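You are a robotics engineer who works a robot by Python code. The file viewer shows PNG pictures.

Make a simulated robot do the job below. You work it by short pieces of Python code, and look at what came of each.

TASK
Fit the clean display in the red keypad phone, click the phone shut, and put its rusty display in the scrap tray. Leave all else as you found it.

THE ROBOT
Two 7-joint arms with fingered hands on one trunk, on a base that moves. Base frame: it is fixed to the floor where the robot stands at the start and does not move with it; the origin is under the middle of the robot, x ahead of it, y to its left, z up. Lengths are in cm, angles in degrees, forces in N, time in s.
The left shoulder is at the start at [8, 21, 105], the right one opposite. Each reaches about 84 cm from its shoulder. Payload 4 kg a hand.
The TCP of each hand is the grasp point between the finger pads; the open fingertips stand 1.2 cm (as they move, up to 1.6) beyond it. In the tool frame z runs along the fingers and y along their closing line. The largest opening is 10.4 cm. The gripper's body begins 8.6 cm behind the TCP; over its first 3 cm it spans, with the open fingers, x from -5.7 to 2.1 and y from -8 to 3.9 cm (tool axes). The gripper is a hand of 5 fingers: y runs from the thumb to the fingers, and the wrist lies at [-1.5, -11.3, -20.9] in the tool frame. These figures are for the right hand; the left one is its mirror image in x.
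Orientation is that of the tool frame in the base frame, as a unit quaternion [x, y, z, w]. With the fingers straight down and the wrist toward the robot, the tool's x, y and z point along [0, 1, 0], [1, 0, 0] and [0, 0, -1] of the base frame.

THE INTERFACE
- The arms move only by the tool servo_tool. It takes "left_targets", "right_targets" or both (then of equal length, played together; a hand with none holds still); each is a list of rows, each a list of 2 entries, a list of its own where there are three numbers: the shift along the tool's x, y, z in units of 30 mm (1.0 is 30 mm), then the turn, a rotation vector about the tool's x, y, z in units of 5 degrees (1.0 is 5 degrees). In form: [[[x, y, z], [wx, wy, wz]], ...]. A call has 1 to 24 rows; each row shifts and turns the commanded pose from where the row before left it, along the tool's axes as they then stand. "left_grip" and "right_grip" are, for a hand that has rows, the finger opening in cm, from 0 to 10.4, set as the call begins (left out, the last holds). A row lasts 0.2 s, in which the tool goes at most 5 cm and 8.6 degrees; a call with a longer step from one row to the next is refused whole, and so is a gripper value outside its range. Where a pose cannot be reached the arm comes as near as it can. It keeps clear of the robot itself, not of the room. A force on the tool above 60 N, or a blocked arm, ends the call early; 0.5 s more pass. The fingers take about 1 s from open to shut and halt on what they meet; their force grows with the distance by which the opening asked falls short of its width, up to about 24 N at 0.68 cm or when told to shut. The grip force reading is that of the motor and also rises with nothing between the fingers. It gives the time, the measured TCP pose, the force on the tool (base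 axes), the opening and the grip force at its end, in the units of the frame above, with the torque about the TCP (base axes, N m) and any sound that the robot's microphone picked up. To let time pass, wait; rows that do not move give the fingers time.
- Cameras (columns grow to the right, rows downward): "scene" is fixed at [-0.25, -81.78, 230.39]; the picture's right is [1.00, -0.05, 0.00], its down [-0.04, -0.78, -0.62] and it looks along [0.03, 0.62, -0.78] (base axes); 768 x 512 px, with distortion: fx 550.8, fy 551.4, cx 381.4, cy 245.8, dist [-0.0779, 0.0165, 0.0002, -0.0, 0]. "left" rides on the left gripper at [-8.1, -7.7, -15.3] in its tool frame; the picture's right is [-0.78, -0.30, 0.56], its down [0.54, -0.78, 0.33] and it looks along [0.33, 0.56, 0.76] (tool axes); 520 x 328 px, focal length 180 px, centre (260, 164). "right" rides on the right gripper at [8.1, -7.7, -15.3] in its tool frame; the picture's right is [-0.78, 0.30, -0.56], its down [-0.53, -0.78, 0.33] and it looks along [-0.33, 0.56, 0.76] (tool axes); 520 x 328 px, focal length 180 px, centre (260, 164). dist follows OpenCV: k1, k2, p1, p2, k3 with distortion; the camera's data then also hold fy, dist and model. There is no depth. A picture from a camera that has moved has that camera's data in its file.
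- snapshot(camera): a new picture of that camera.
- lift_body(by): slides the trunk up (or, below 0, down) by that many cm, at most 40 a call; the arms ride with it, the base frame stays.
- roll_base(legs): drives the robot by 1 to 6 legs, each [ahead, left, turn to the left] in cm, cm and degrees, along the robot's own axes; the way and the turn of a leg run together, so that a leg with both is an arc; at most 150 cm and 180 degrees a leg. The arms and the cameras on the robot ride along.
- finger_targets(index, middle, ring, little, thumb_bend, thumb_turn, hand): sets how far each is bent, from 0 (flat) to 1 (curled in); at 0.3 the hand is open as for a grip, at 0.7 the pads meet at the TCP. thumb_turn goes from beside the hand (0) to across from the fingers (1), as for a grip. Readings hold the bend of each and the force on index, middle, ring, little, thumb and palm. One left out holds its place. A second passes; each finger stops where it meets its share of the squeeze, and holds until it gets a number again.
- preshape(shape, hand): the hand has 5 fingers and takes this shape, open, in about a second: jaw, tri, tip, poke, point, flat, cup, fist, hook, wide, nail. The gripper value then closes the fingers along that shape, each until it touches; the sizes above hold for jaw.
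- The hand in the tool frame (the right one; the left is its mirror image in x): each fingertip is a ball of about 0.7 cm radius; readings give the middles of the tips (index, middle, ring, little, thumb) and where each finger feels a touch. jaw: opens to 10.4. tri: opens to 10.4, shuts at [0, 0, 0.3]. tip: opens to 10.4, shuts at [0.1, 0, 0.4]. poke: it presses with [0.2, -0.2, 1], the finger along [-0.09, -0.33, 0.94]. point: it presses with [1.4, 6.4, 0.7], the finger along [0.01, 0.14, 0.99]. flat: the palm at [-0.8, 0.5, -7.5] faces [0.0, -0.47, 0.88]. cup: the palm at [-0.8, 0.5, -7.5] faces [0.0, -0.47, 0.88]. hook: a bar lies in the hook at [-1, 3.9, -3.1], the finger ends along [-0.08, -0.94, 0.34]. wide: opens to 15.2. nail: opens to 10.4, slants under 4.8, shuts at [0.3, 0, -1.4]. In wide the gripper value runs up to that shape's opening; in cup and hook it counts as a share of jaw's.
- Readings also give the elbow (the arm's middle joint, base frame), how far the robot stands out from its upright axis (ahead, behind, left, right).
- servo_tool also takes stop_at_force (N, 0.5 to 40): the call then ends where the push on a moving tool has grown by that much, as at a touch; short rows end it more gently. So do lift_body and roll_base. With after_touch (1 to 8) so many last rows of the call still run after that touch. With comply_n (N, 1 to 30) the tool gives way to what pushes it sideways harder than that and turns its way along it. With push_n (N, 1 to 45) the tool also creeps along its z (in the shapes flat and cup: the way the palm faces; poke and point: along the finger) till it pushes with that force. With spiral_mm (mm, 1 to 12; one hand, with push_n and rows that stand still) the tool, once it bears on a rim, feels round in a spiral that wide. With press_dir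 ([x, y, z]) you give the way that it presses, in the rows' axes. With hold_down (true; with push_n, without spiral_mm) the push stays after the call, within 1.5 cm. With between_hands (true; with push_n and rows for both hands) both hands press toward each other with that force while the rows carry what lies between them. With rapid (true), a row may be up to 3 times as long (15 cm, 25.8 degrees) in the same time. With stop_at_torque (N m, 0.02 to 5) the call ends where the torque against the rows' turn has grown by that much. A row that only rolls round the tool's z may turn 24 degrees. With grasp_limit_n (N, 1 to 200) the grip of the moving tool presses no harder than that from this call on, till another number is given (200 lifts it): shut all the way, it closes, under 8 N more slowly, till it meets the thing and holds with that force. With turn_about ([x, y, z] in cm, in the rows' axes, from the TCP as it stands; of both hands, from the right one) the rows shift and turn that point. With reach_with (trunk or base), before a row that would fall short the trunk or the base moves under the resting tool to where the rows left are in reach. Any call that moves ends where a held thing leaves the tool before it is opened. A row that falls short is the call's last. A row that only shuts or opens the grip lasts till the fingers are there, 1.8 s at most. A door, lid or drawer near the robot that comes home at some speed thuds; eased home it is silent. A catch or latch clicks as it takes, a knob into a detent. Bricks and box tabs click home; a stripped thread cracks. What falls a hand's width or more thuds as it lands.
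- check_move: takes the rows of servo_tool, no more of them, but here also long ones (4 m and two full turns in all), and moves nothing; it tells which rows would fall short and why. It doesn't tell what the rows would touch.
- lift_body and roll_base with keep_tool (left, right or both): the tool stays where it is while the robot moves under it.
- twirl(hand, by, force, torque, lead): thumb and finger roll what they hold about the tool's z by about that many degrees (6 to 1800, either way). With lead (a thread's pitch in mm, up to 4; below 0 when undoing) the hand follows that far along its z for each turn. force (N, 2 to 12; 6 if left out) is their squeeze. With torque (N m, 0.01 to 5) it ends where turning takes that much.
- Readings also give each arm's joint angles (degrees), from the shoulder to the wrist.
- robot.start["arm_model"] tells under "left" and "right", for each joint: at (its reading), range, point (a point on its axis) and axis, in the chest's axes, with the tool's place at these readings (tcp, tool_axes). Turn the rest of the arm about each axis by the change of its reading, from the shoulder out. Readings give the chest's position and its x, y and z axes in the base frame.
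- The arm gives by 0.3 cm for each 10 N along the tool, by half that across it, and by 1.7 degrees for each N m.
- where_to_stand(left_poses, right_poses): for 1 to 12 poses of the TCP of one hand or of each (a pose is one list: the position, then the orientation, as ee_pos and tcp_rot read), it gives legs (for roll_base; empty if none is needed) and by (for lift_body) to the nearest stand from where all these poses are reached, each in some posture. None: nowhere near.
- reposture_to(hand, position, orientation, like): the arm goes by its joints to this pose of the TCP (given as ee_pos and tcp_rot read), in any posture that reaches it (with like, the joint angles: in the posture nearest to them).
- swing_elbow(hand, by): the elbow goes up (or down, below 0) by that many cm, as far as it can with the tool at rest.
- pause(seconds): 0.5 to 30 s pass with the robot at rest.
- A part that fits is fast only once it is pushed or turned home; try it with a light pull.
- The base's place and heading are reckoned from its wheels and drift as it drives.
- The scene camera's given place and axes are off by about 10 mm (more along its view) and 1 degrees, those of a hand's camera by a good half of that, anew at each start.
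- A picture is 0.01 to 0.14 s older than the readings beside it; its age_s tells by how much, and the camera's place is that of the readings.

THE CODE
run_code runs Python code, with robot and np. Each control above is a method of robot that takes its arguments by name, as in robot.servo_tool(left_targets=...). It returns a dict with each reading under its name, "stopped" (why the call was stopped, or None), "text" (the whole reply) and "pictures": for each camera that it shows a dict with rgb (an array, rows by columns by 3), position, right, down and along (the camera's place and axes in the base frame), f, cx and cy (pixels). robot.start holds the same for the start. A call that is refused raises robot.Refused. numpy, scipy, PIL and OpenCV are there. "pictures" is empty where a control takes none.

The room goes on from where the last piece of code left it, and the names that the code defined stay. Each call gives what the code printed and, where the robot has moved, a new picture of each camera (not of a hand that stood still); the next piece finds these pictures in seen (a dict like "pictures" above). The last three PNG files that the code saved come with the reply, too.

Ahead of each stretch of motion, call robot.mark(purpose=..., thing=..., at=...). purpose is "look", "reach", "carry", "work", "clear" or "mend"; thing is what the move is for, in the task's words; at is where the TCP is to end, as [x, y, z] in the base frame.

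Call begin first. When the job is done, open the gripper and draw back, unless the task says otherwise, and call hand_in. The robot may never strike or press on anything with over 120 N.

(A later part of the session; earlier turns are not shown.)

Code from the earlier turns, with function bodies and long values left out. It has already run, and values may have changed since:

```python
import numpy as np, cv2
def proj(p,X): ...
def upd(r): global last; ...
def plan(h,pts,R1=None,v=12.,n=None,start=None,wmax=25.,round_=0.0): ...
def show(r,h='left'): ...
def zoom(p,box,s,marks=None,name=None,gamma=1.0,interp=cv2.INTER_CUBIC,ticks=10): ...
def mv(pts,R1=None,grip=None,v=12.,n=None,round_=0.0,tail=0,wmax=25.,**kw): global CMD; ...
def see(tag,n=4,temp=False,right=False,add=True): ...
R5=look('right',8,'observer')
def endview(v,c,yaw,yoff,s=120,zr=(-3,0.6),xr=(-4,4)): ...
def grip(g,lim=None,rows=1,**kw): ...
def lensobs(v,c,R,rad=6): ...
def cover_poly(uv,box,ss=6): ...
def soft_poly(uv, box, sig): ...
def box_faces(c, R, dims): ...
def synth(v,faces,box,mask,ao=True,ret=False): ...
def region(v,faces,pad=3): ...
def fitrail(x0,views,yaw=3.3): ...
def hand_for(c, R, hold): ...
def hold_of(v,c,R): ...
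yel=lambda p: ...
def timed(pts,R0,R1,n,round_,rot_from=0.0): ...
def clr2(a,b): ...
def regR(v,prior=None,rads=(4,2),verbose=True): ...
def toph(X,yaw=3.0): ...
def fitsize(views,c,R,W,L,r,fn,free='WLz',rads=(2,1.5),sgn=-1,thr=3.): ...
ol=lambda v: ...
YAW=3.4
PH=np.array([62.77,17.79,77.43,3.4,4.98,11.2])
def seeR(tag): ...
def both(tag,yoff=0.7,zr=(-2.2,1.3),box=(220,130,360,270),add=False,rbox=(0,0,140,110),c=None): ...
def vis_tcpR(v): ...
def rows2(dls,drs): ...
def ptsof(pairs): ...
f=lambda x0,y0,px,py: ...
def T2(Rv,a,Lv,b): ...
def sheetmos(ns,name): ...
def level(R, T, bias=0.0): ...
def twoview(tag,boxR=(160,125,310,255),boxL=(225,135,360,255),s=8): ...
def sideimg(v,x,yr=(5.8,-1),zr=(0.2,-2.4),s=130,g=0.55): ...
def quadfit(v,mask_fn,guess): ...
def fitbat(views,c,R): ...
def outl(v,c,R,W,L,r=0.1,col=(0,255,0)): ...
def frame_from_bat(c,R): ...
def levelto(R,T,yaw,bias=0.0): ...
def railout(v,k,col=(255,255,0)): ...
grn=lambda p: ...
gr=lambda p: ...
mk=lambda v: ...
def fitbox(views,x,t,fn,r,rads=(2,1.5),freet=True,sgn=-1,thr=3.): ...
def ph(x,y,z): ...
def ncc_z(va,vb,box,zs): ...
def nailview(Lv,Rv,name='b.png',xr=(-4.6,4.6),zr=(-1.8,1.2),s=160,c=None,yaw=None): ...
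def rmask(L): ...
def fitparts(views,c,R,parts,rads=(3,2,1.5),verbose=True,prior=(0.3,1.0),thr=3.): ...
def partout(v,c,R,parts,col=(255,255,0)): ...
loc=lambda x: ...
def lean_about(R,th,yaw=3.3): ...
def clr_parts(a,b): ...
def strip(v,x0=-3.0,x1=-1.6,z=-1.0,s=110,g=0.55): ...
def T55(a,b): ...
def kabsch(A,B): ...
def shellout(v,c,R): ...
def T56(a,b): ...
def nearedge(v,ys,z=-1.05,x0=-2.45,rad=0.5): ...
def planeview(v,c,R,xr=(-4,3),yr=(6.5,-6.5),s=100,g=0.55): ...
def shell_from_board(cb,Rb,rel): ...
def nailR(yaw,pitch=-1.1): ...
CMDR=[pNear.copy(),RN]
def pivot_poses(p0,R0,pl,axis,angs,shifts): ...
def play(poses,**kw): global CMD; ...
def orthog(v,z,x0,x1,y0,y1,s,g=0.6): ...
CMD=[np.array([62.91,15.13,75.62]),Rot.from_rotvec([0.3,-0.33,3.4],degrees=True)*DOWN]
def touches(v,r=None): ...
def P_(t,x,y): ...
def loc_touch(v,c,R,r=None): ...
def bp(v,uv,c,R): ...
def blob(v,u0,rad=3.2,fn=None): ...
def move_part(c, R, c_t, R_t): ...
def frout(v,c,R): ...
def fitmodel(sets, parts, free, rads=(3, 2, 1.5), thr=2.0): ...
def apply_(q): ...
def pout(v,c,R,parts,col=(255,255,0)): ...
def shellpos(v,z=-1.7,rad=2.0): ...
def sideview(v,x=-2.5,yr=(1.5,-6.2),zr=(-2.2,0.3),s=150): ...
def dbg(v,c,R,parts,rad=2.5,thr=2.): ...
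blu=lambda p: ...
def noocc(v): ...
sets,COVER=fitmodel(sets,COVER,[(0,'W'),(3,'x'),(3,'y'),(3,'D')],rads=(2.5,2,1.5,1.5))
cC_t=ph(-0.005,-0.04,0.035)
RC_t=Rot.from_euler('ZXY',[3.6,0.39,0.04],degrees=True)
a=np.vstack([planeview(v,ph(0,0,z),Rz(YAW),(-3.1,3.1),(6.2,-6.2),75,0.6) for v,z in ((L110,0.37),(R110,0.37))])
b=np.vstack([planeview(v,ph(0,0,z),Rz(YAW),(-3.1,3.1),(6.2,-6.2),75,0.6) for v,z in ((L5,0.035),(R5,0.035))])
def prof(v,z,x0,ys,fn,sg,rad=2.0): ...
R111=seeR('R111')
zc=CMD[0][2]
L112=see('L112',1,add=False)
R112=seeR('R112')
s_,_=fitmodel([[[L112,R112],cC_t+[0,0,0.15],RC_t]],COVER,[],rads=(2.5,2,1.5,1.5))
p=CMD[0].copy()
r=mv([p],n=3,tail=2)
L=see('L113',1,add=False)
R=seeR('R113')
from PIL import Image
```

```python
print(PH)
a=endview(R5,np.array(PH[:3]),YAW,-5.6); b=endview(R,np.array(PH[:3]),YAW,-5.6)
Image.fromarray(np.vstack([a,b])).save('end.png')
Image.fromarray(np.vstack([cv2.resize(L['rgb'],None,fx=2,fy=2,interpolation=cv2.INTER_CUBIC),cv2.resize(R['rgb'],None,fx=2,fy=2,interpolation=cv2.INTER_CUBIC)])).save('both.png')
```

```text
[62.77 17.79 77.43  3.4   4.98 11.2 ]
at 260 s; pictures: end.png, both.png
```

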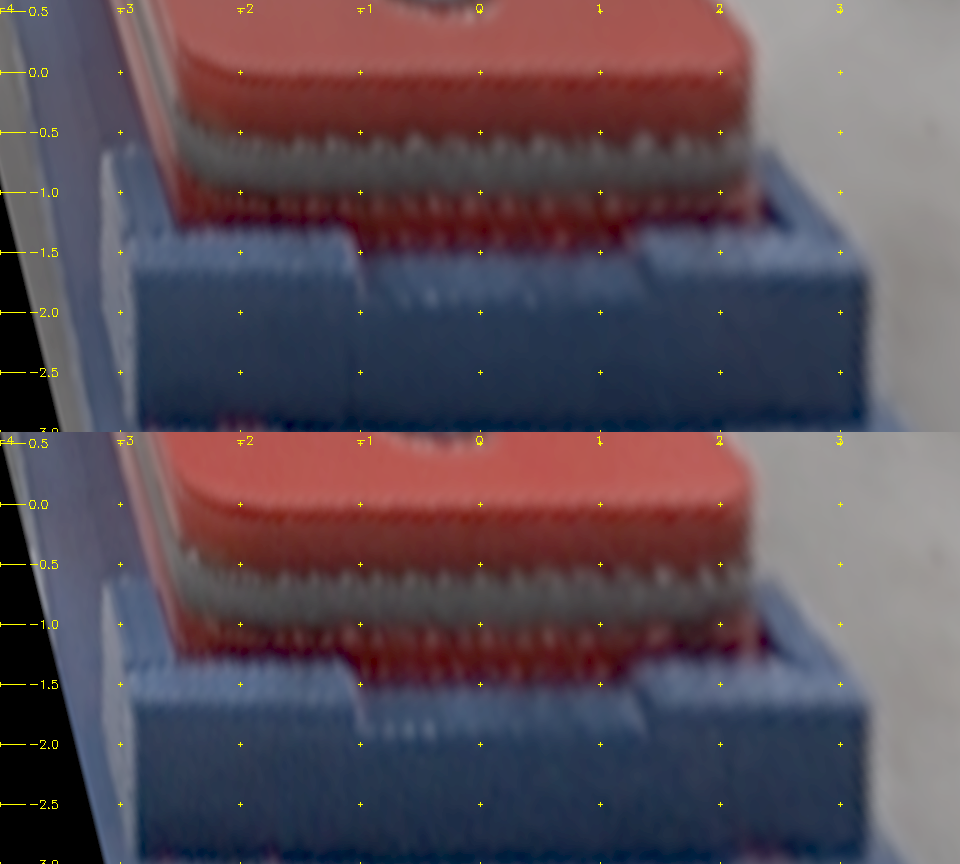

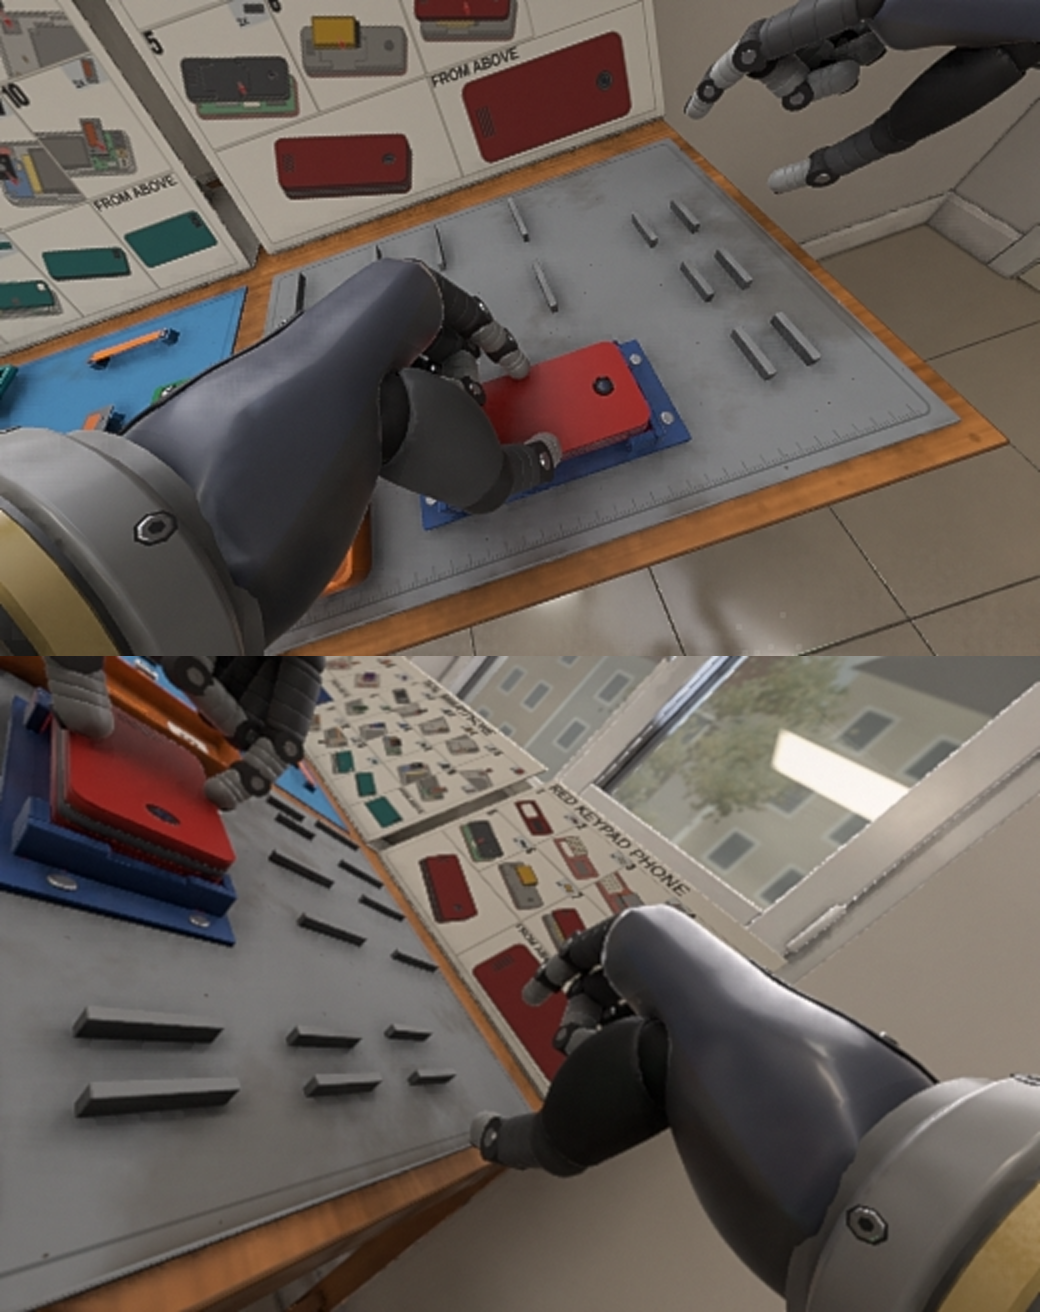

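```python
def predict(p,Rn):
    Rc=Rn*CMD[1].inv()
    v=dict(L); v['C']=np.array(p)+Rc.apply(L['C']-CMD[0]); v['Rc']=Rc*L['Rc']
    out=[]
    for X in ([62.8,17.8,77.4],[63.1,12.2,77.4],[62.4,23.4,77.4],[63,33,75.5],[60,33,75.5],[66,33,75.5]):
        uv=proj(v,np.array([X],float))[0]; u,w=int(uv[0]),int(uv[1])
        out.append((u,w,(not L['occ'][w,u]) if 0<=u<520 and 0<=w<328 else None))
    return out
for p in ([55,27,92],[54,32,90],[56,34,92],[52,30,92],[56,36,90]):
    print(p,predict(p,CMD[1]))
```

```text
[55, 27, 92] [(265, 205, False), (316, 188, True), (215, 223, False), (144, 244, False), (140, 273, False), (148, 219, False)]
[54, 32, 90] [(265, 205, False), (316, 188, True), (215, 223, False), (144, 244, False), (140, 273, False), (148, 219, False)]
[56, 34, 92] [(265, 205, False), (316, 188, True), (215, 223, False), (144, 244, False), (140, 273, False), (148, 219, False)]
[52, 30, 92] [(265, 205, False), (316, 188, True), (215, 223, False), (144, 244, False), (140, 273, False), (148, 219, False)]
[56, 36, 90] [(265, 205, False), (316, 188, True), (215, 223, False), (144, 244, False), (140, 273, False), (148, 219, False)]
at 260 s; pictures: none, as the robot has not moved
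```

```python
def predict(p,Rn):
    Rc=Rn*CMD[1].inv()
    C=np.array(p)+Rc.apply(L['C']-CMD[0]); M=(Rc*L['Rc']).as_matrix()
    out=[]
    for X in ([62.8,17.8,77.4],[63.1,12.2,77.4],[62.4,23.4,77.4],[63,33,75.5],[60,33,75.5],[66,33,75.5]):
        q=M.T@(np.array(X)-C); u,w=int(260+180*q[0]/q[2]),int(164+180*q[1]/q[2])
        out.append((u,w,(not L['occ'][w,u]) if 0<=u<520 and 0<=w<328 else None))
    return out
for p in ([55,27,92],[54,32,90],[56,34,92],[52,30,92],[56,36,90],[60,33,90],[62,34,90],[58,38,90]):
    print(p,predict(p,CMD[1]))
```

```text
[55, 27, 92] [(314, 178, True), (342, 168, True), (286, 188, True), (240, 202, False), (243, 217, False), (238, 189, False)]
[54, 32, 90] [(339, 161, True), (368, 151, True), (310, 171, True), (261, 187, False), (264, 201, False), (258, 174, False)]
[56, 34, 92] [(353, 172, True), (382, 162, True), (324, 182, True), (275, 197, True), (279, 212, False), (271, 184, True)]
[52, 30, 92] [(323, 161, True), (350, 152, True), (296, 171, True), (252, 185, False), (254, 198, False), (249, 174, False)]
[56, 36, 90] [(366, 163, True), (397, 153, True), (336, 174, True), (284, 190, True), (288, 205, True), (279, 177, True)]
[60, 33, 90] [(362, 188, True), (394, 177, True), (329, 199, True), (274, 215, False), (278, 232, False), (270, 200, False)]
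[62, 34, 90] [(375, 197, True), (409, 186, True), (341, 209, True), (282, 225, False), (288, 243, False), (278, 208, False)]
[58, 38, 90] [(385, 169, True), (416, 158, True), (353, 180, True), (297, 197, True), (303, 213, True), (292, 183, True)]
at 260 s; pictures: none, as the robot has not moved
```

```python
pL=np.array([55.,37.,91.]); pR=np.array([66.,-6.,90.])
rl=plan('left',[CMD[0]+[0,0,5.5],pL],CMD[1],n=13,start=tuple(CMD),round_=2.5)
rr=plan('right',[pR],CMDR[1],n=13,start=tuple(CMDR))
c=robot.check_move(left_targets=rl,right_targets=rr); print(c['text'])
print(max(np.linalg.norm(x[0])*3 for x in rl))
```

```text
every row is in reach
left fingertips at the last pose, as now bent (base frame): [[57.9, 37.5, 90.8], [55.0, 40.4, 95.9], [54.6, 42.2, 95.9], [54.4, 43.4, 95.9], [53.2, 37.1, 90.9]]
right fingertips at the last pose, as now bent (base frame): [[68.3, -2.8, 92.1], [64.9, -8.4, 93.5], [65.6, -9.9, 94.3], [66.1, -10.9, 94.8], [65.1, -7.9, 87.4]]
3.0874103931115497
at 260 s; pictures: scene
```

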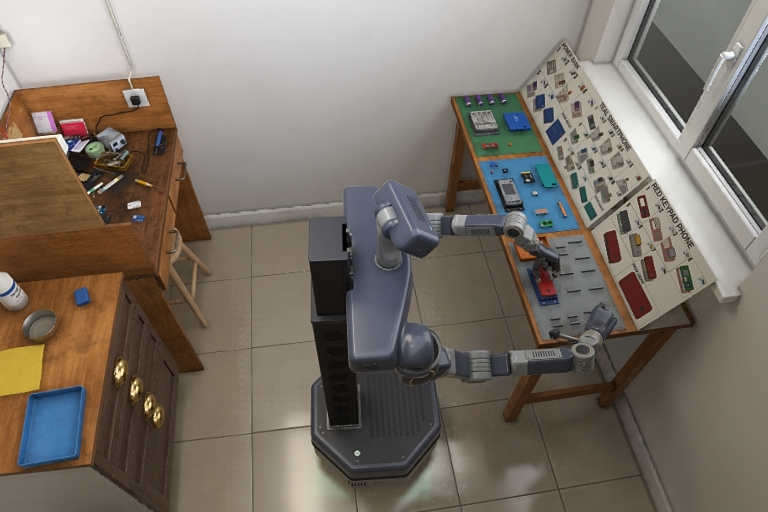

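```python
robot.mark(purpose='clear',thing='red keypad phone',at=[float(x) for x in pL])
r=grip(5.2)
assert r['left_finger_gap']>4.4 and r['left_finger forces'][0]<0.5 and r['left_finger forces'][4]<0.5, r['text']
r=upd(robot.servo_tool(left_targets=rl,right_targets=rr))
CMD=[pL,CMD[1]]; CMDR=[pR,CMDR[1]]
show(r); show(r,'right'); print(r['stopped'], [l for l in r['text'].split('\n') if 'sound' in l.lower() or 'hear' in l.lower()])
```

```text
t 261.0 stop None | pos [63.42 18.31 78.35] rot [-23.94  -1.39   5.15] F [-0.3, -0.9, 0.2] T [0.03, -0.01, -0.01] gap 5.24 gf 0.0 ff [0.0, 0.0, 0.0, 0.1, 0.0, 0.0]
   > left joints allow a turn about the tool's z of: [130.0, -150.0]
   tips [0.02, 3.31, 0.48] [0.04, -3.47, 0.28]
t 264.1 stop None | pos [55.53 37.37 91.38] rot [-24.1   -1.23   5.31] F [-0.1, 0.9, 0.8] T [0.0, 0.0, 0.03] gap 5.23 gf 0.1 ff [0.0, 0.0, 0.0, 0.0, 0.0, 0.0]
   > left joints allow a turn about the tool's z of: [100.0, -110.0]
   > right joints allow a turn about the tool's z of: [240.0, -150.0]
t 264.1 stop None | pos [66.64 -5.5  90.1 ] rot [ 11.23 -39.53  52.22] F [-0.2, 0.2, -0.3] T [0.0, 0.01, 0.01] gap 6.27 gf 0.1 ff [0.1, 0.1, 0.0, 0.0, 0.1, 0.1]
   > left joints allow a turn about the tool's z of: [100.0, -110.0]
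   > right joints allow a turn about the tool's z of: [240.0, -150.0]
None []
at 264 s; pictures: scene, right, left
```

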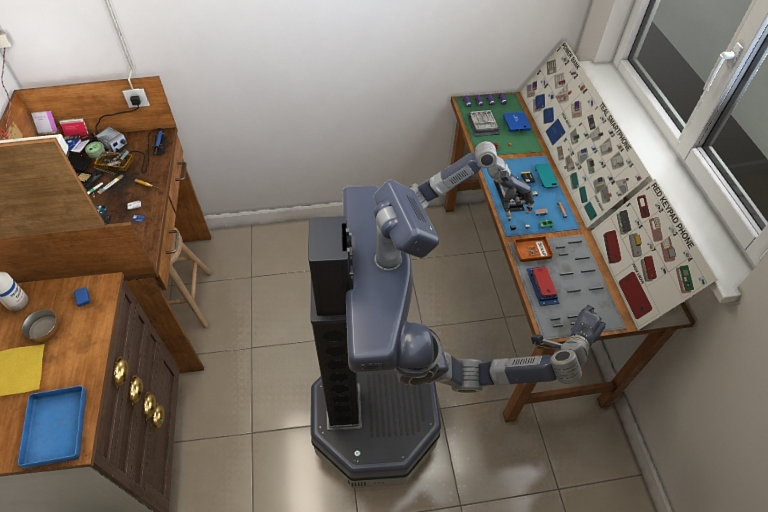

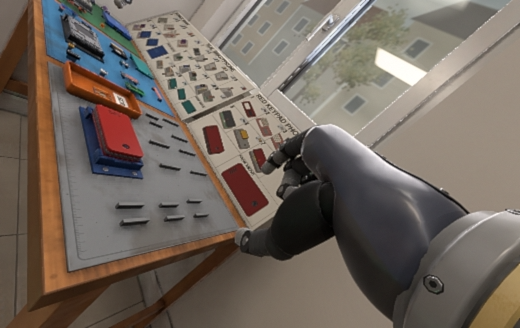

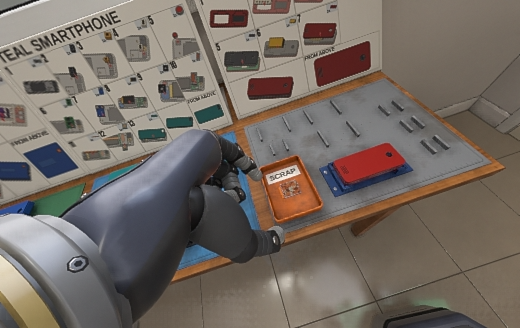

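```python
def up(im,box,k):
    x0,y0,x1,y1=box
    return cv2.resize(np.ascontiguousarray(im[y0:y1,x0:x1]),None,fx=k,fy=k,interpolation=cv2.INTER_CUBIC)
Image.fromarray(up(seen['left']['rgb'],(245,100,445,240),5)).save('fin_left.png')
Image.fromarray(up(seen['right']['rgb'],(40,40,200,200),6)).save('fin_right.png')
s0=robot.start['pictures']['scene']['rgb']; s1=seen['scene']['rgb']
Image.fromarray(np.hstack([up(s0,(440,80,650,355),3.5),up(s1,(440,80,650,355),3.5)])).save('fin_scene.png')
```

```text
at 264 s; pictures: fin_left.png, fin_right.png, fin_scene.png
```

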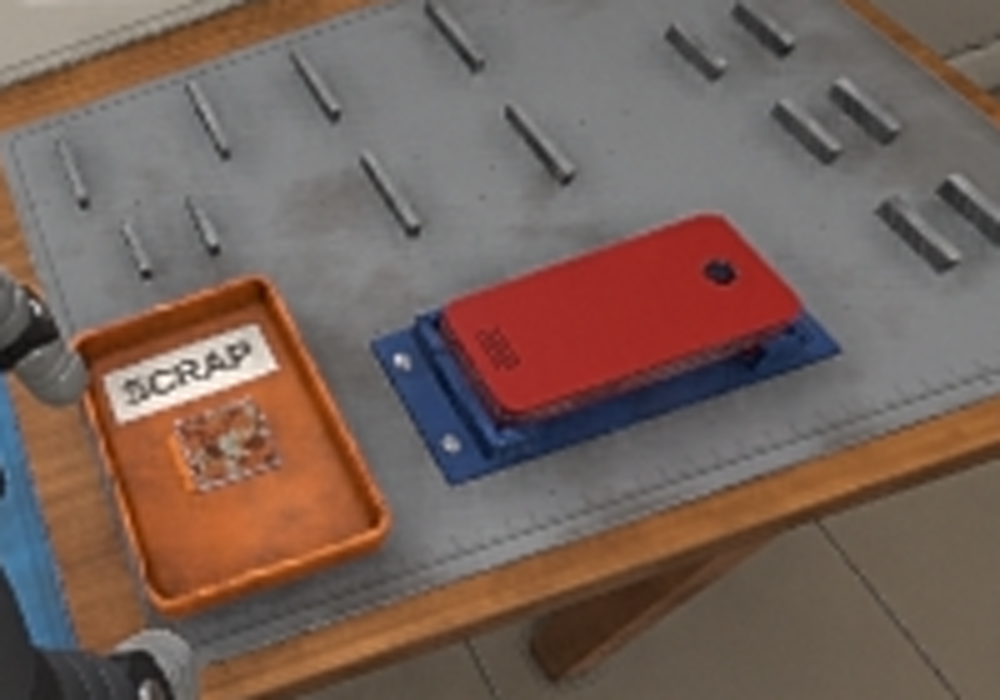

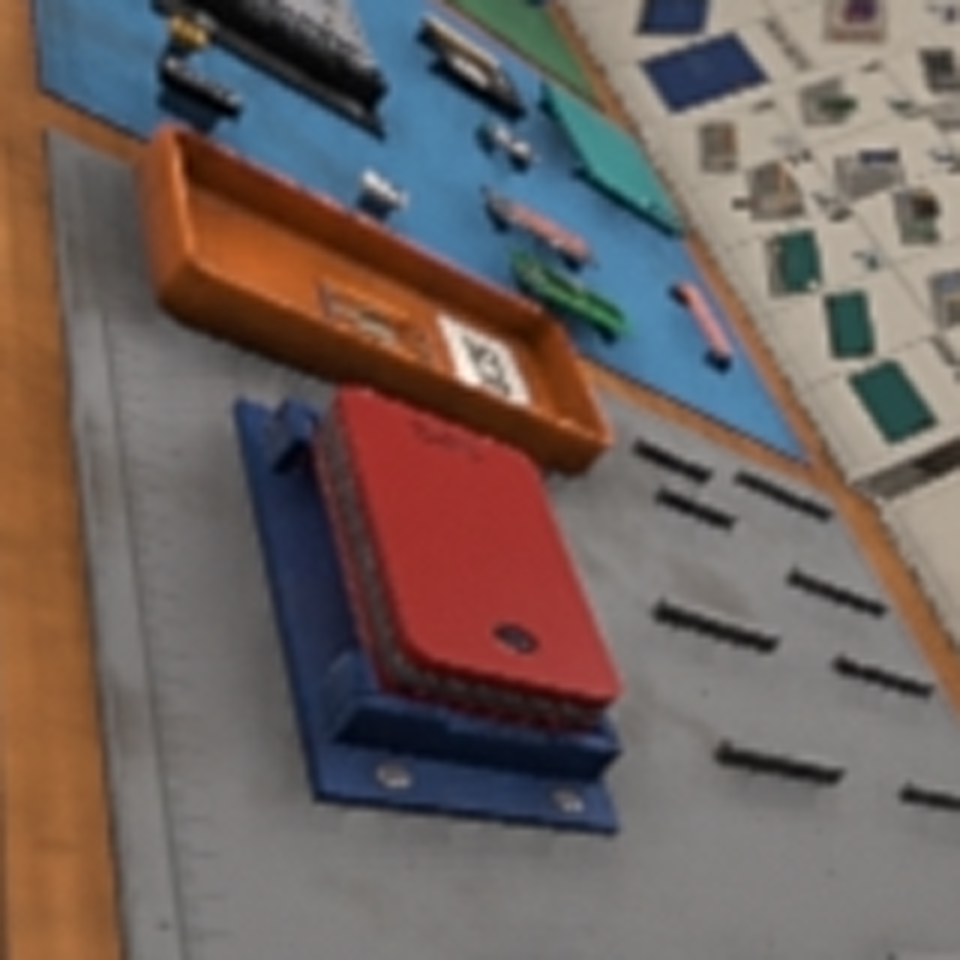

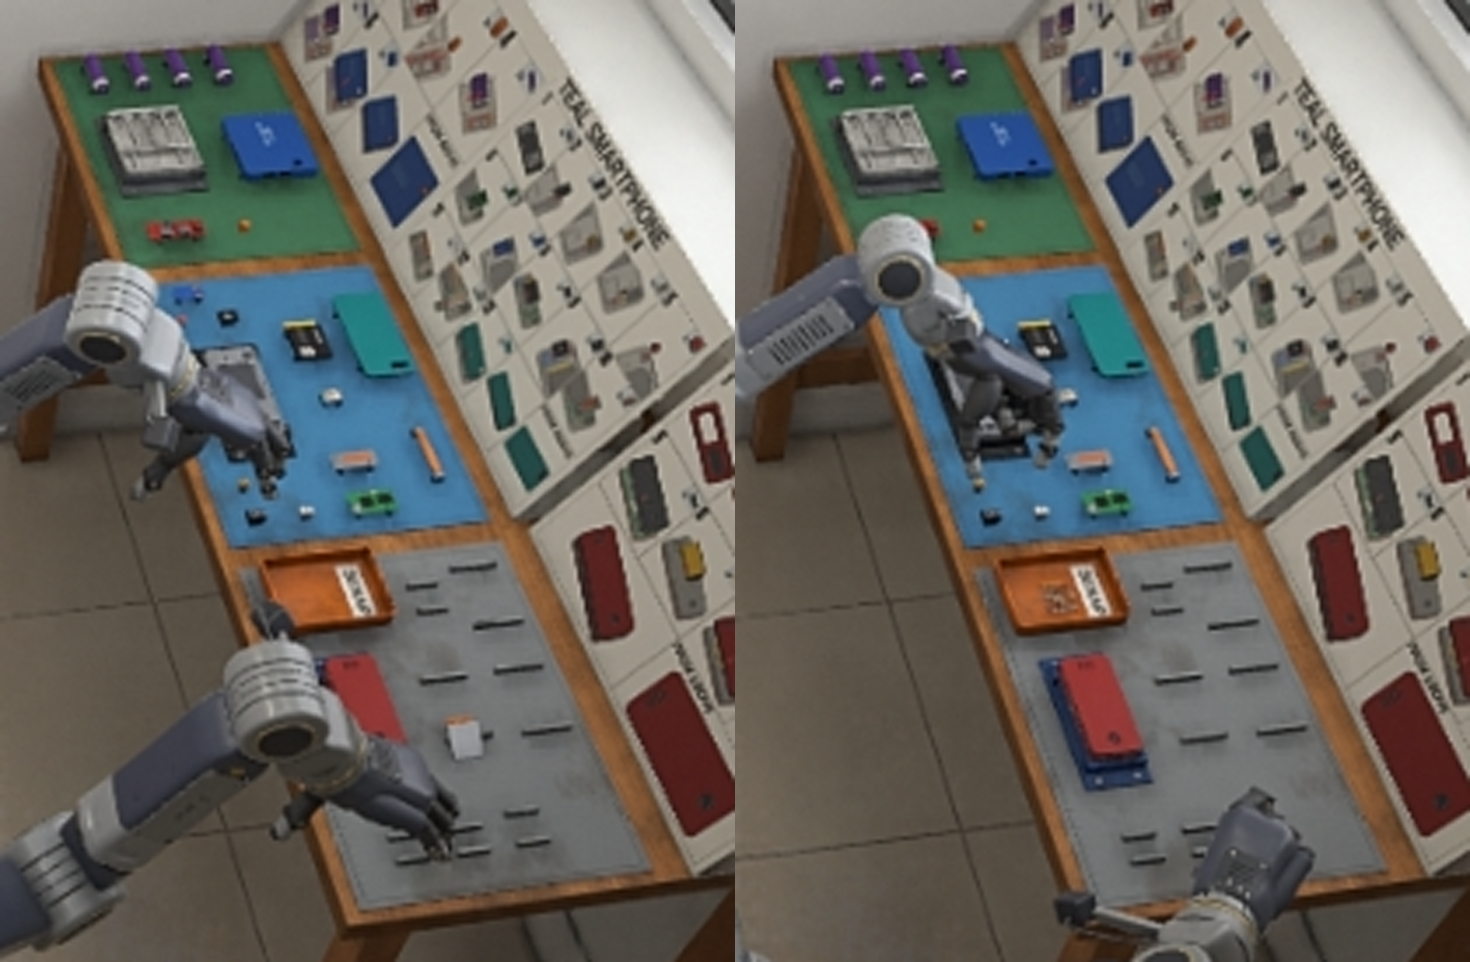

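Request:
hand_in()

```text
Handed in.
```

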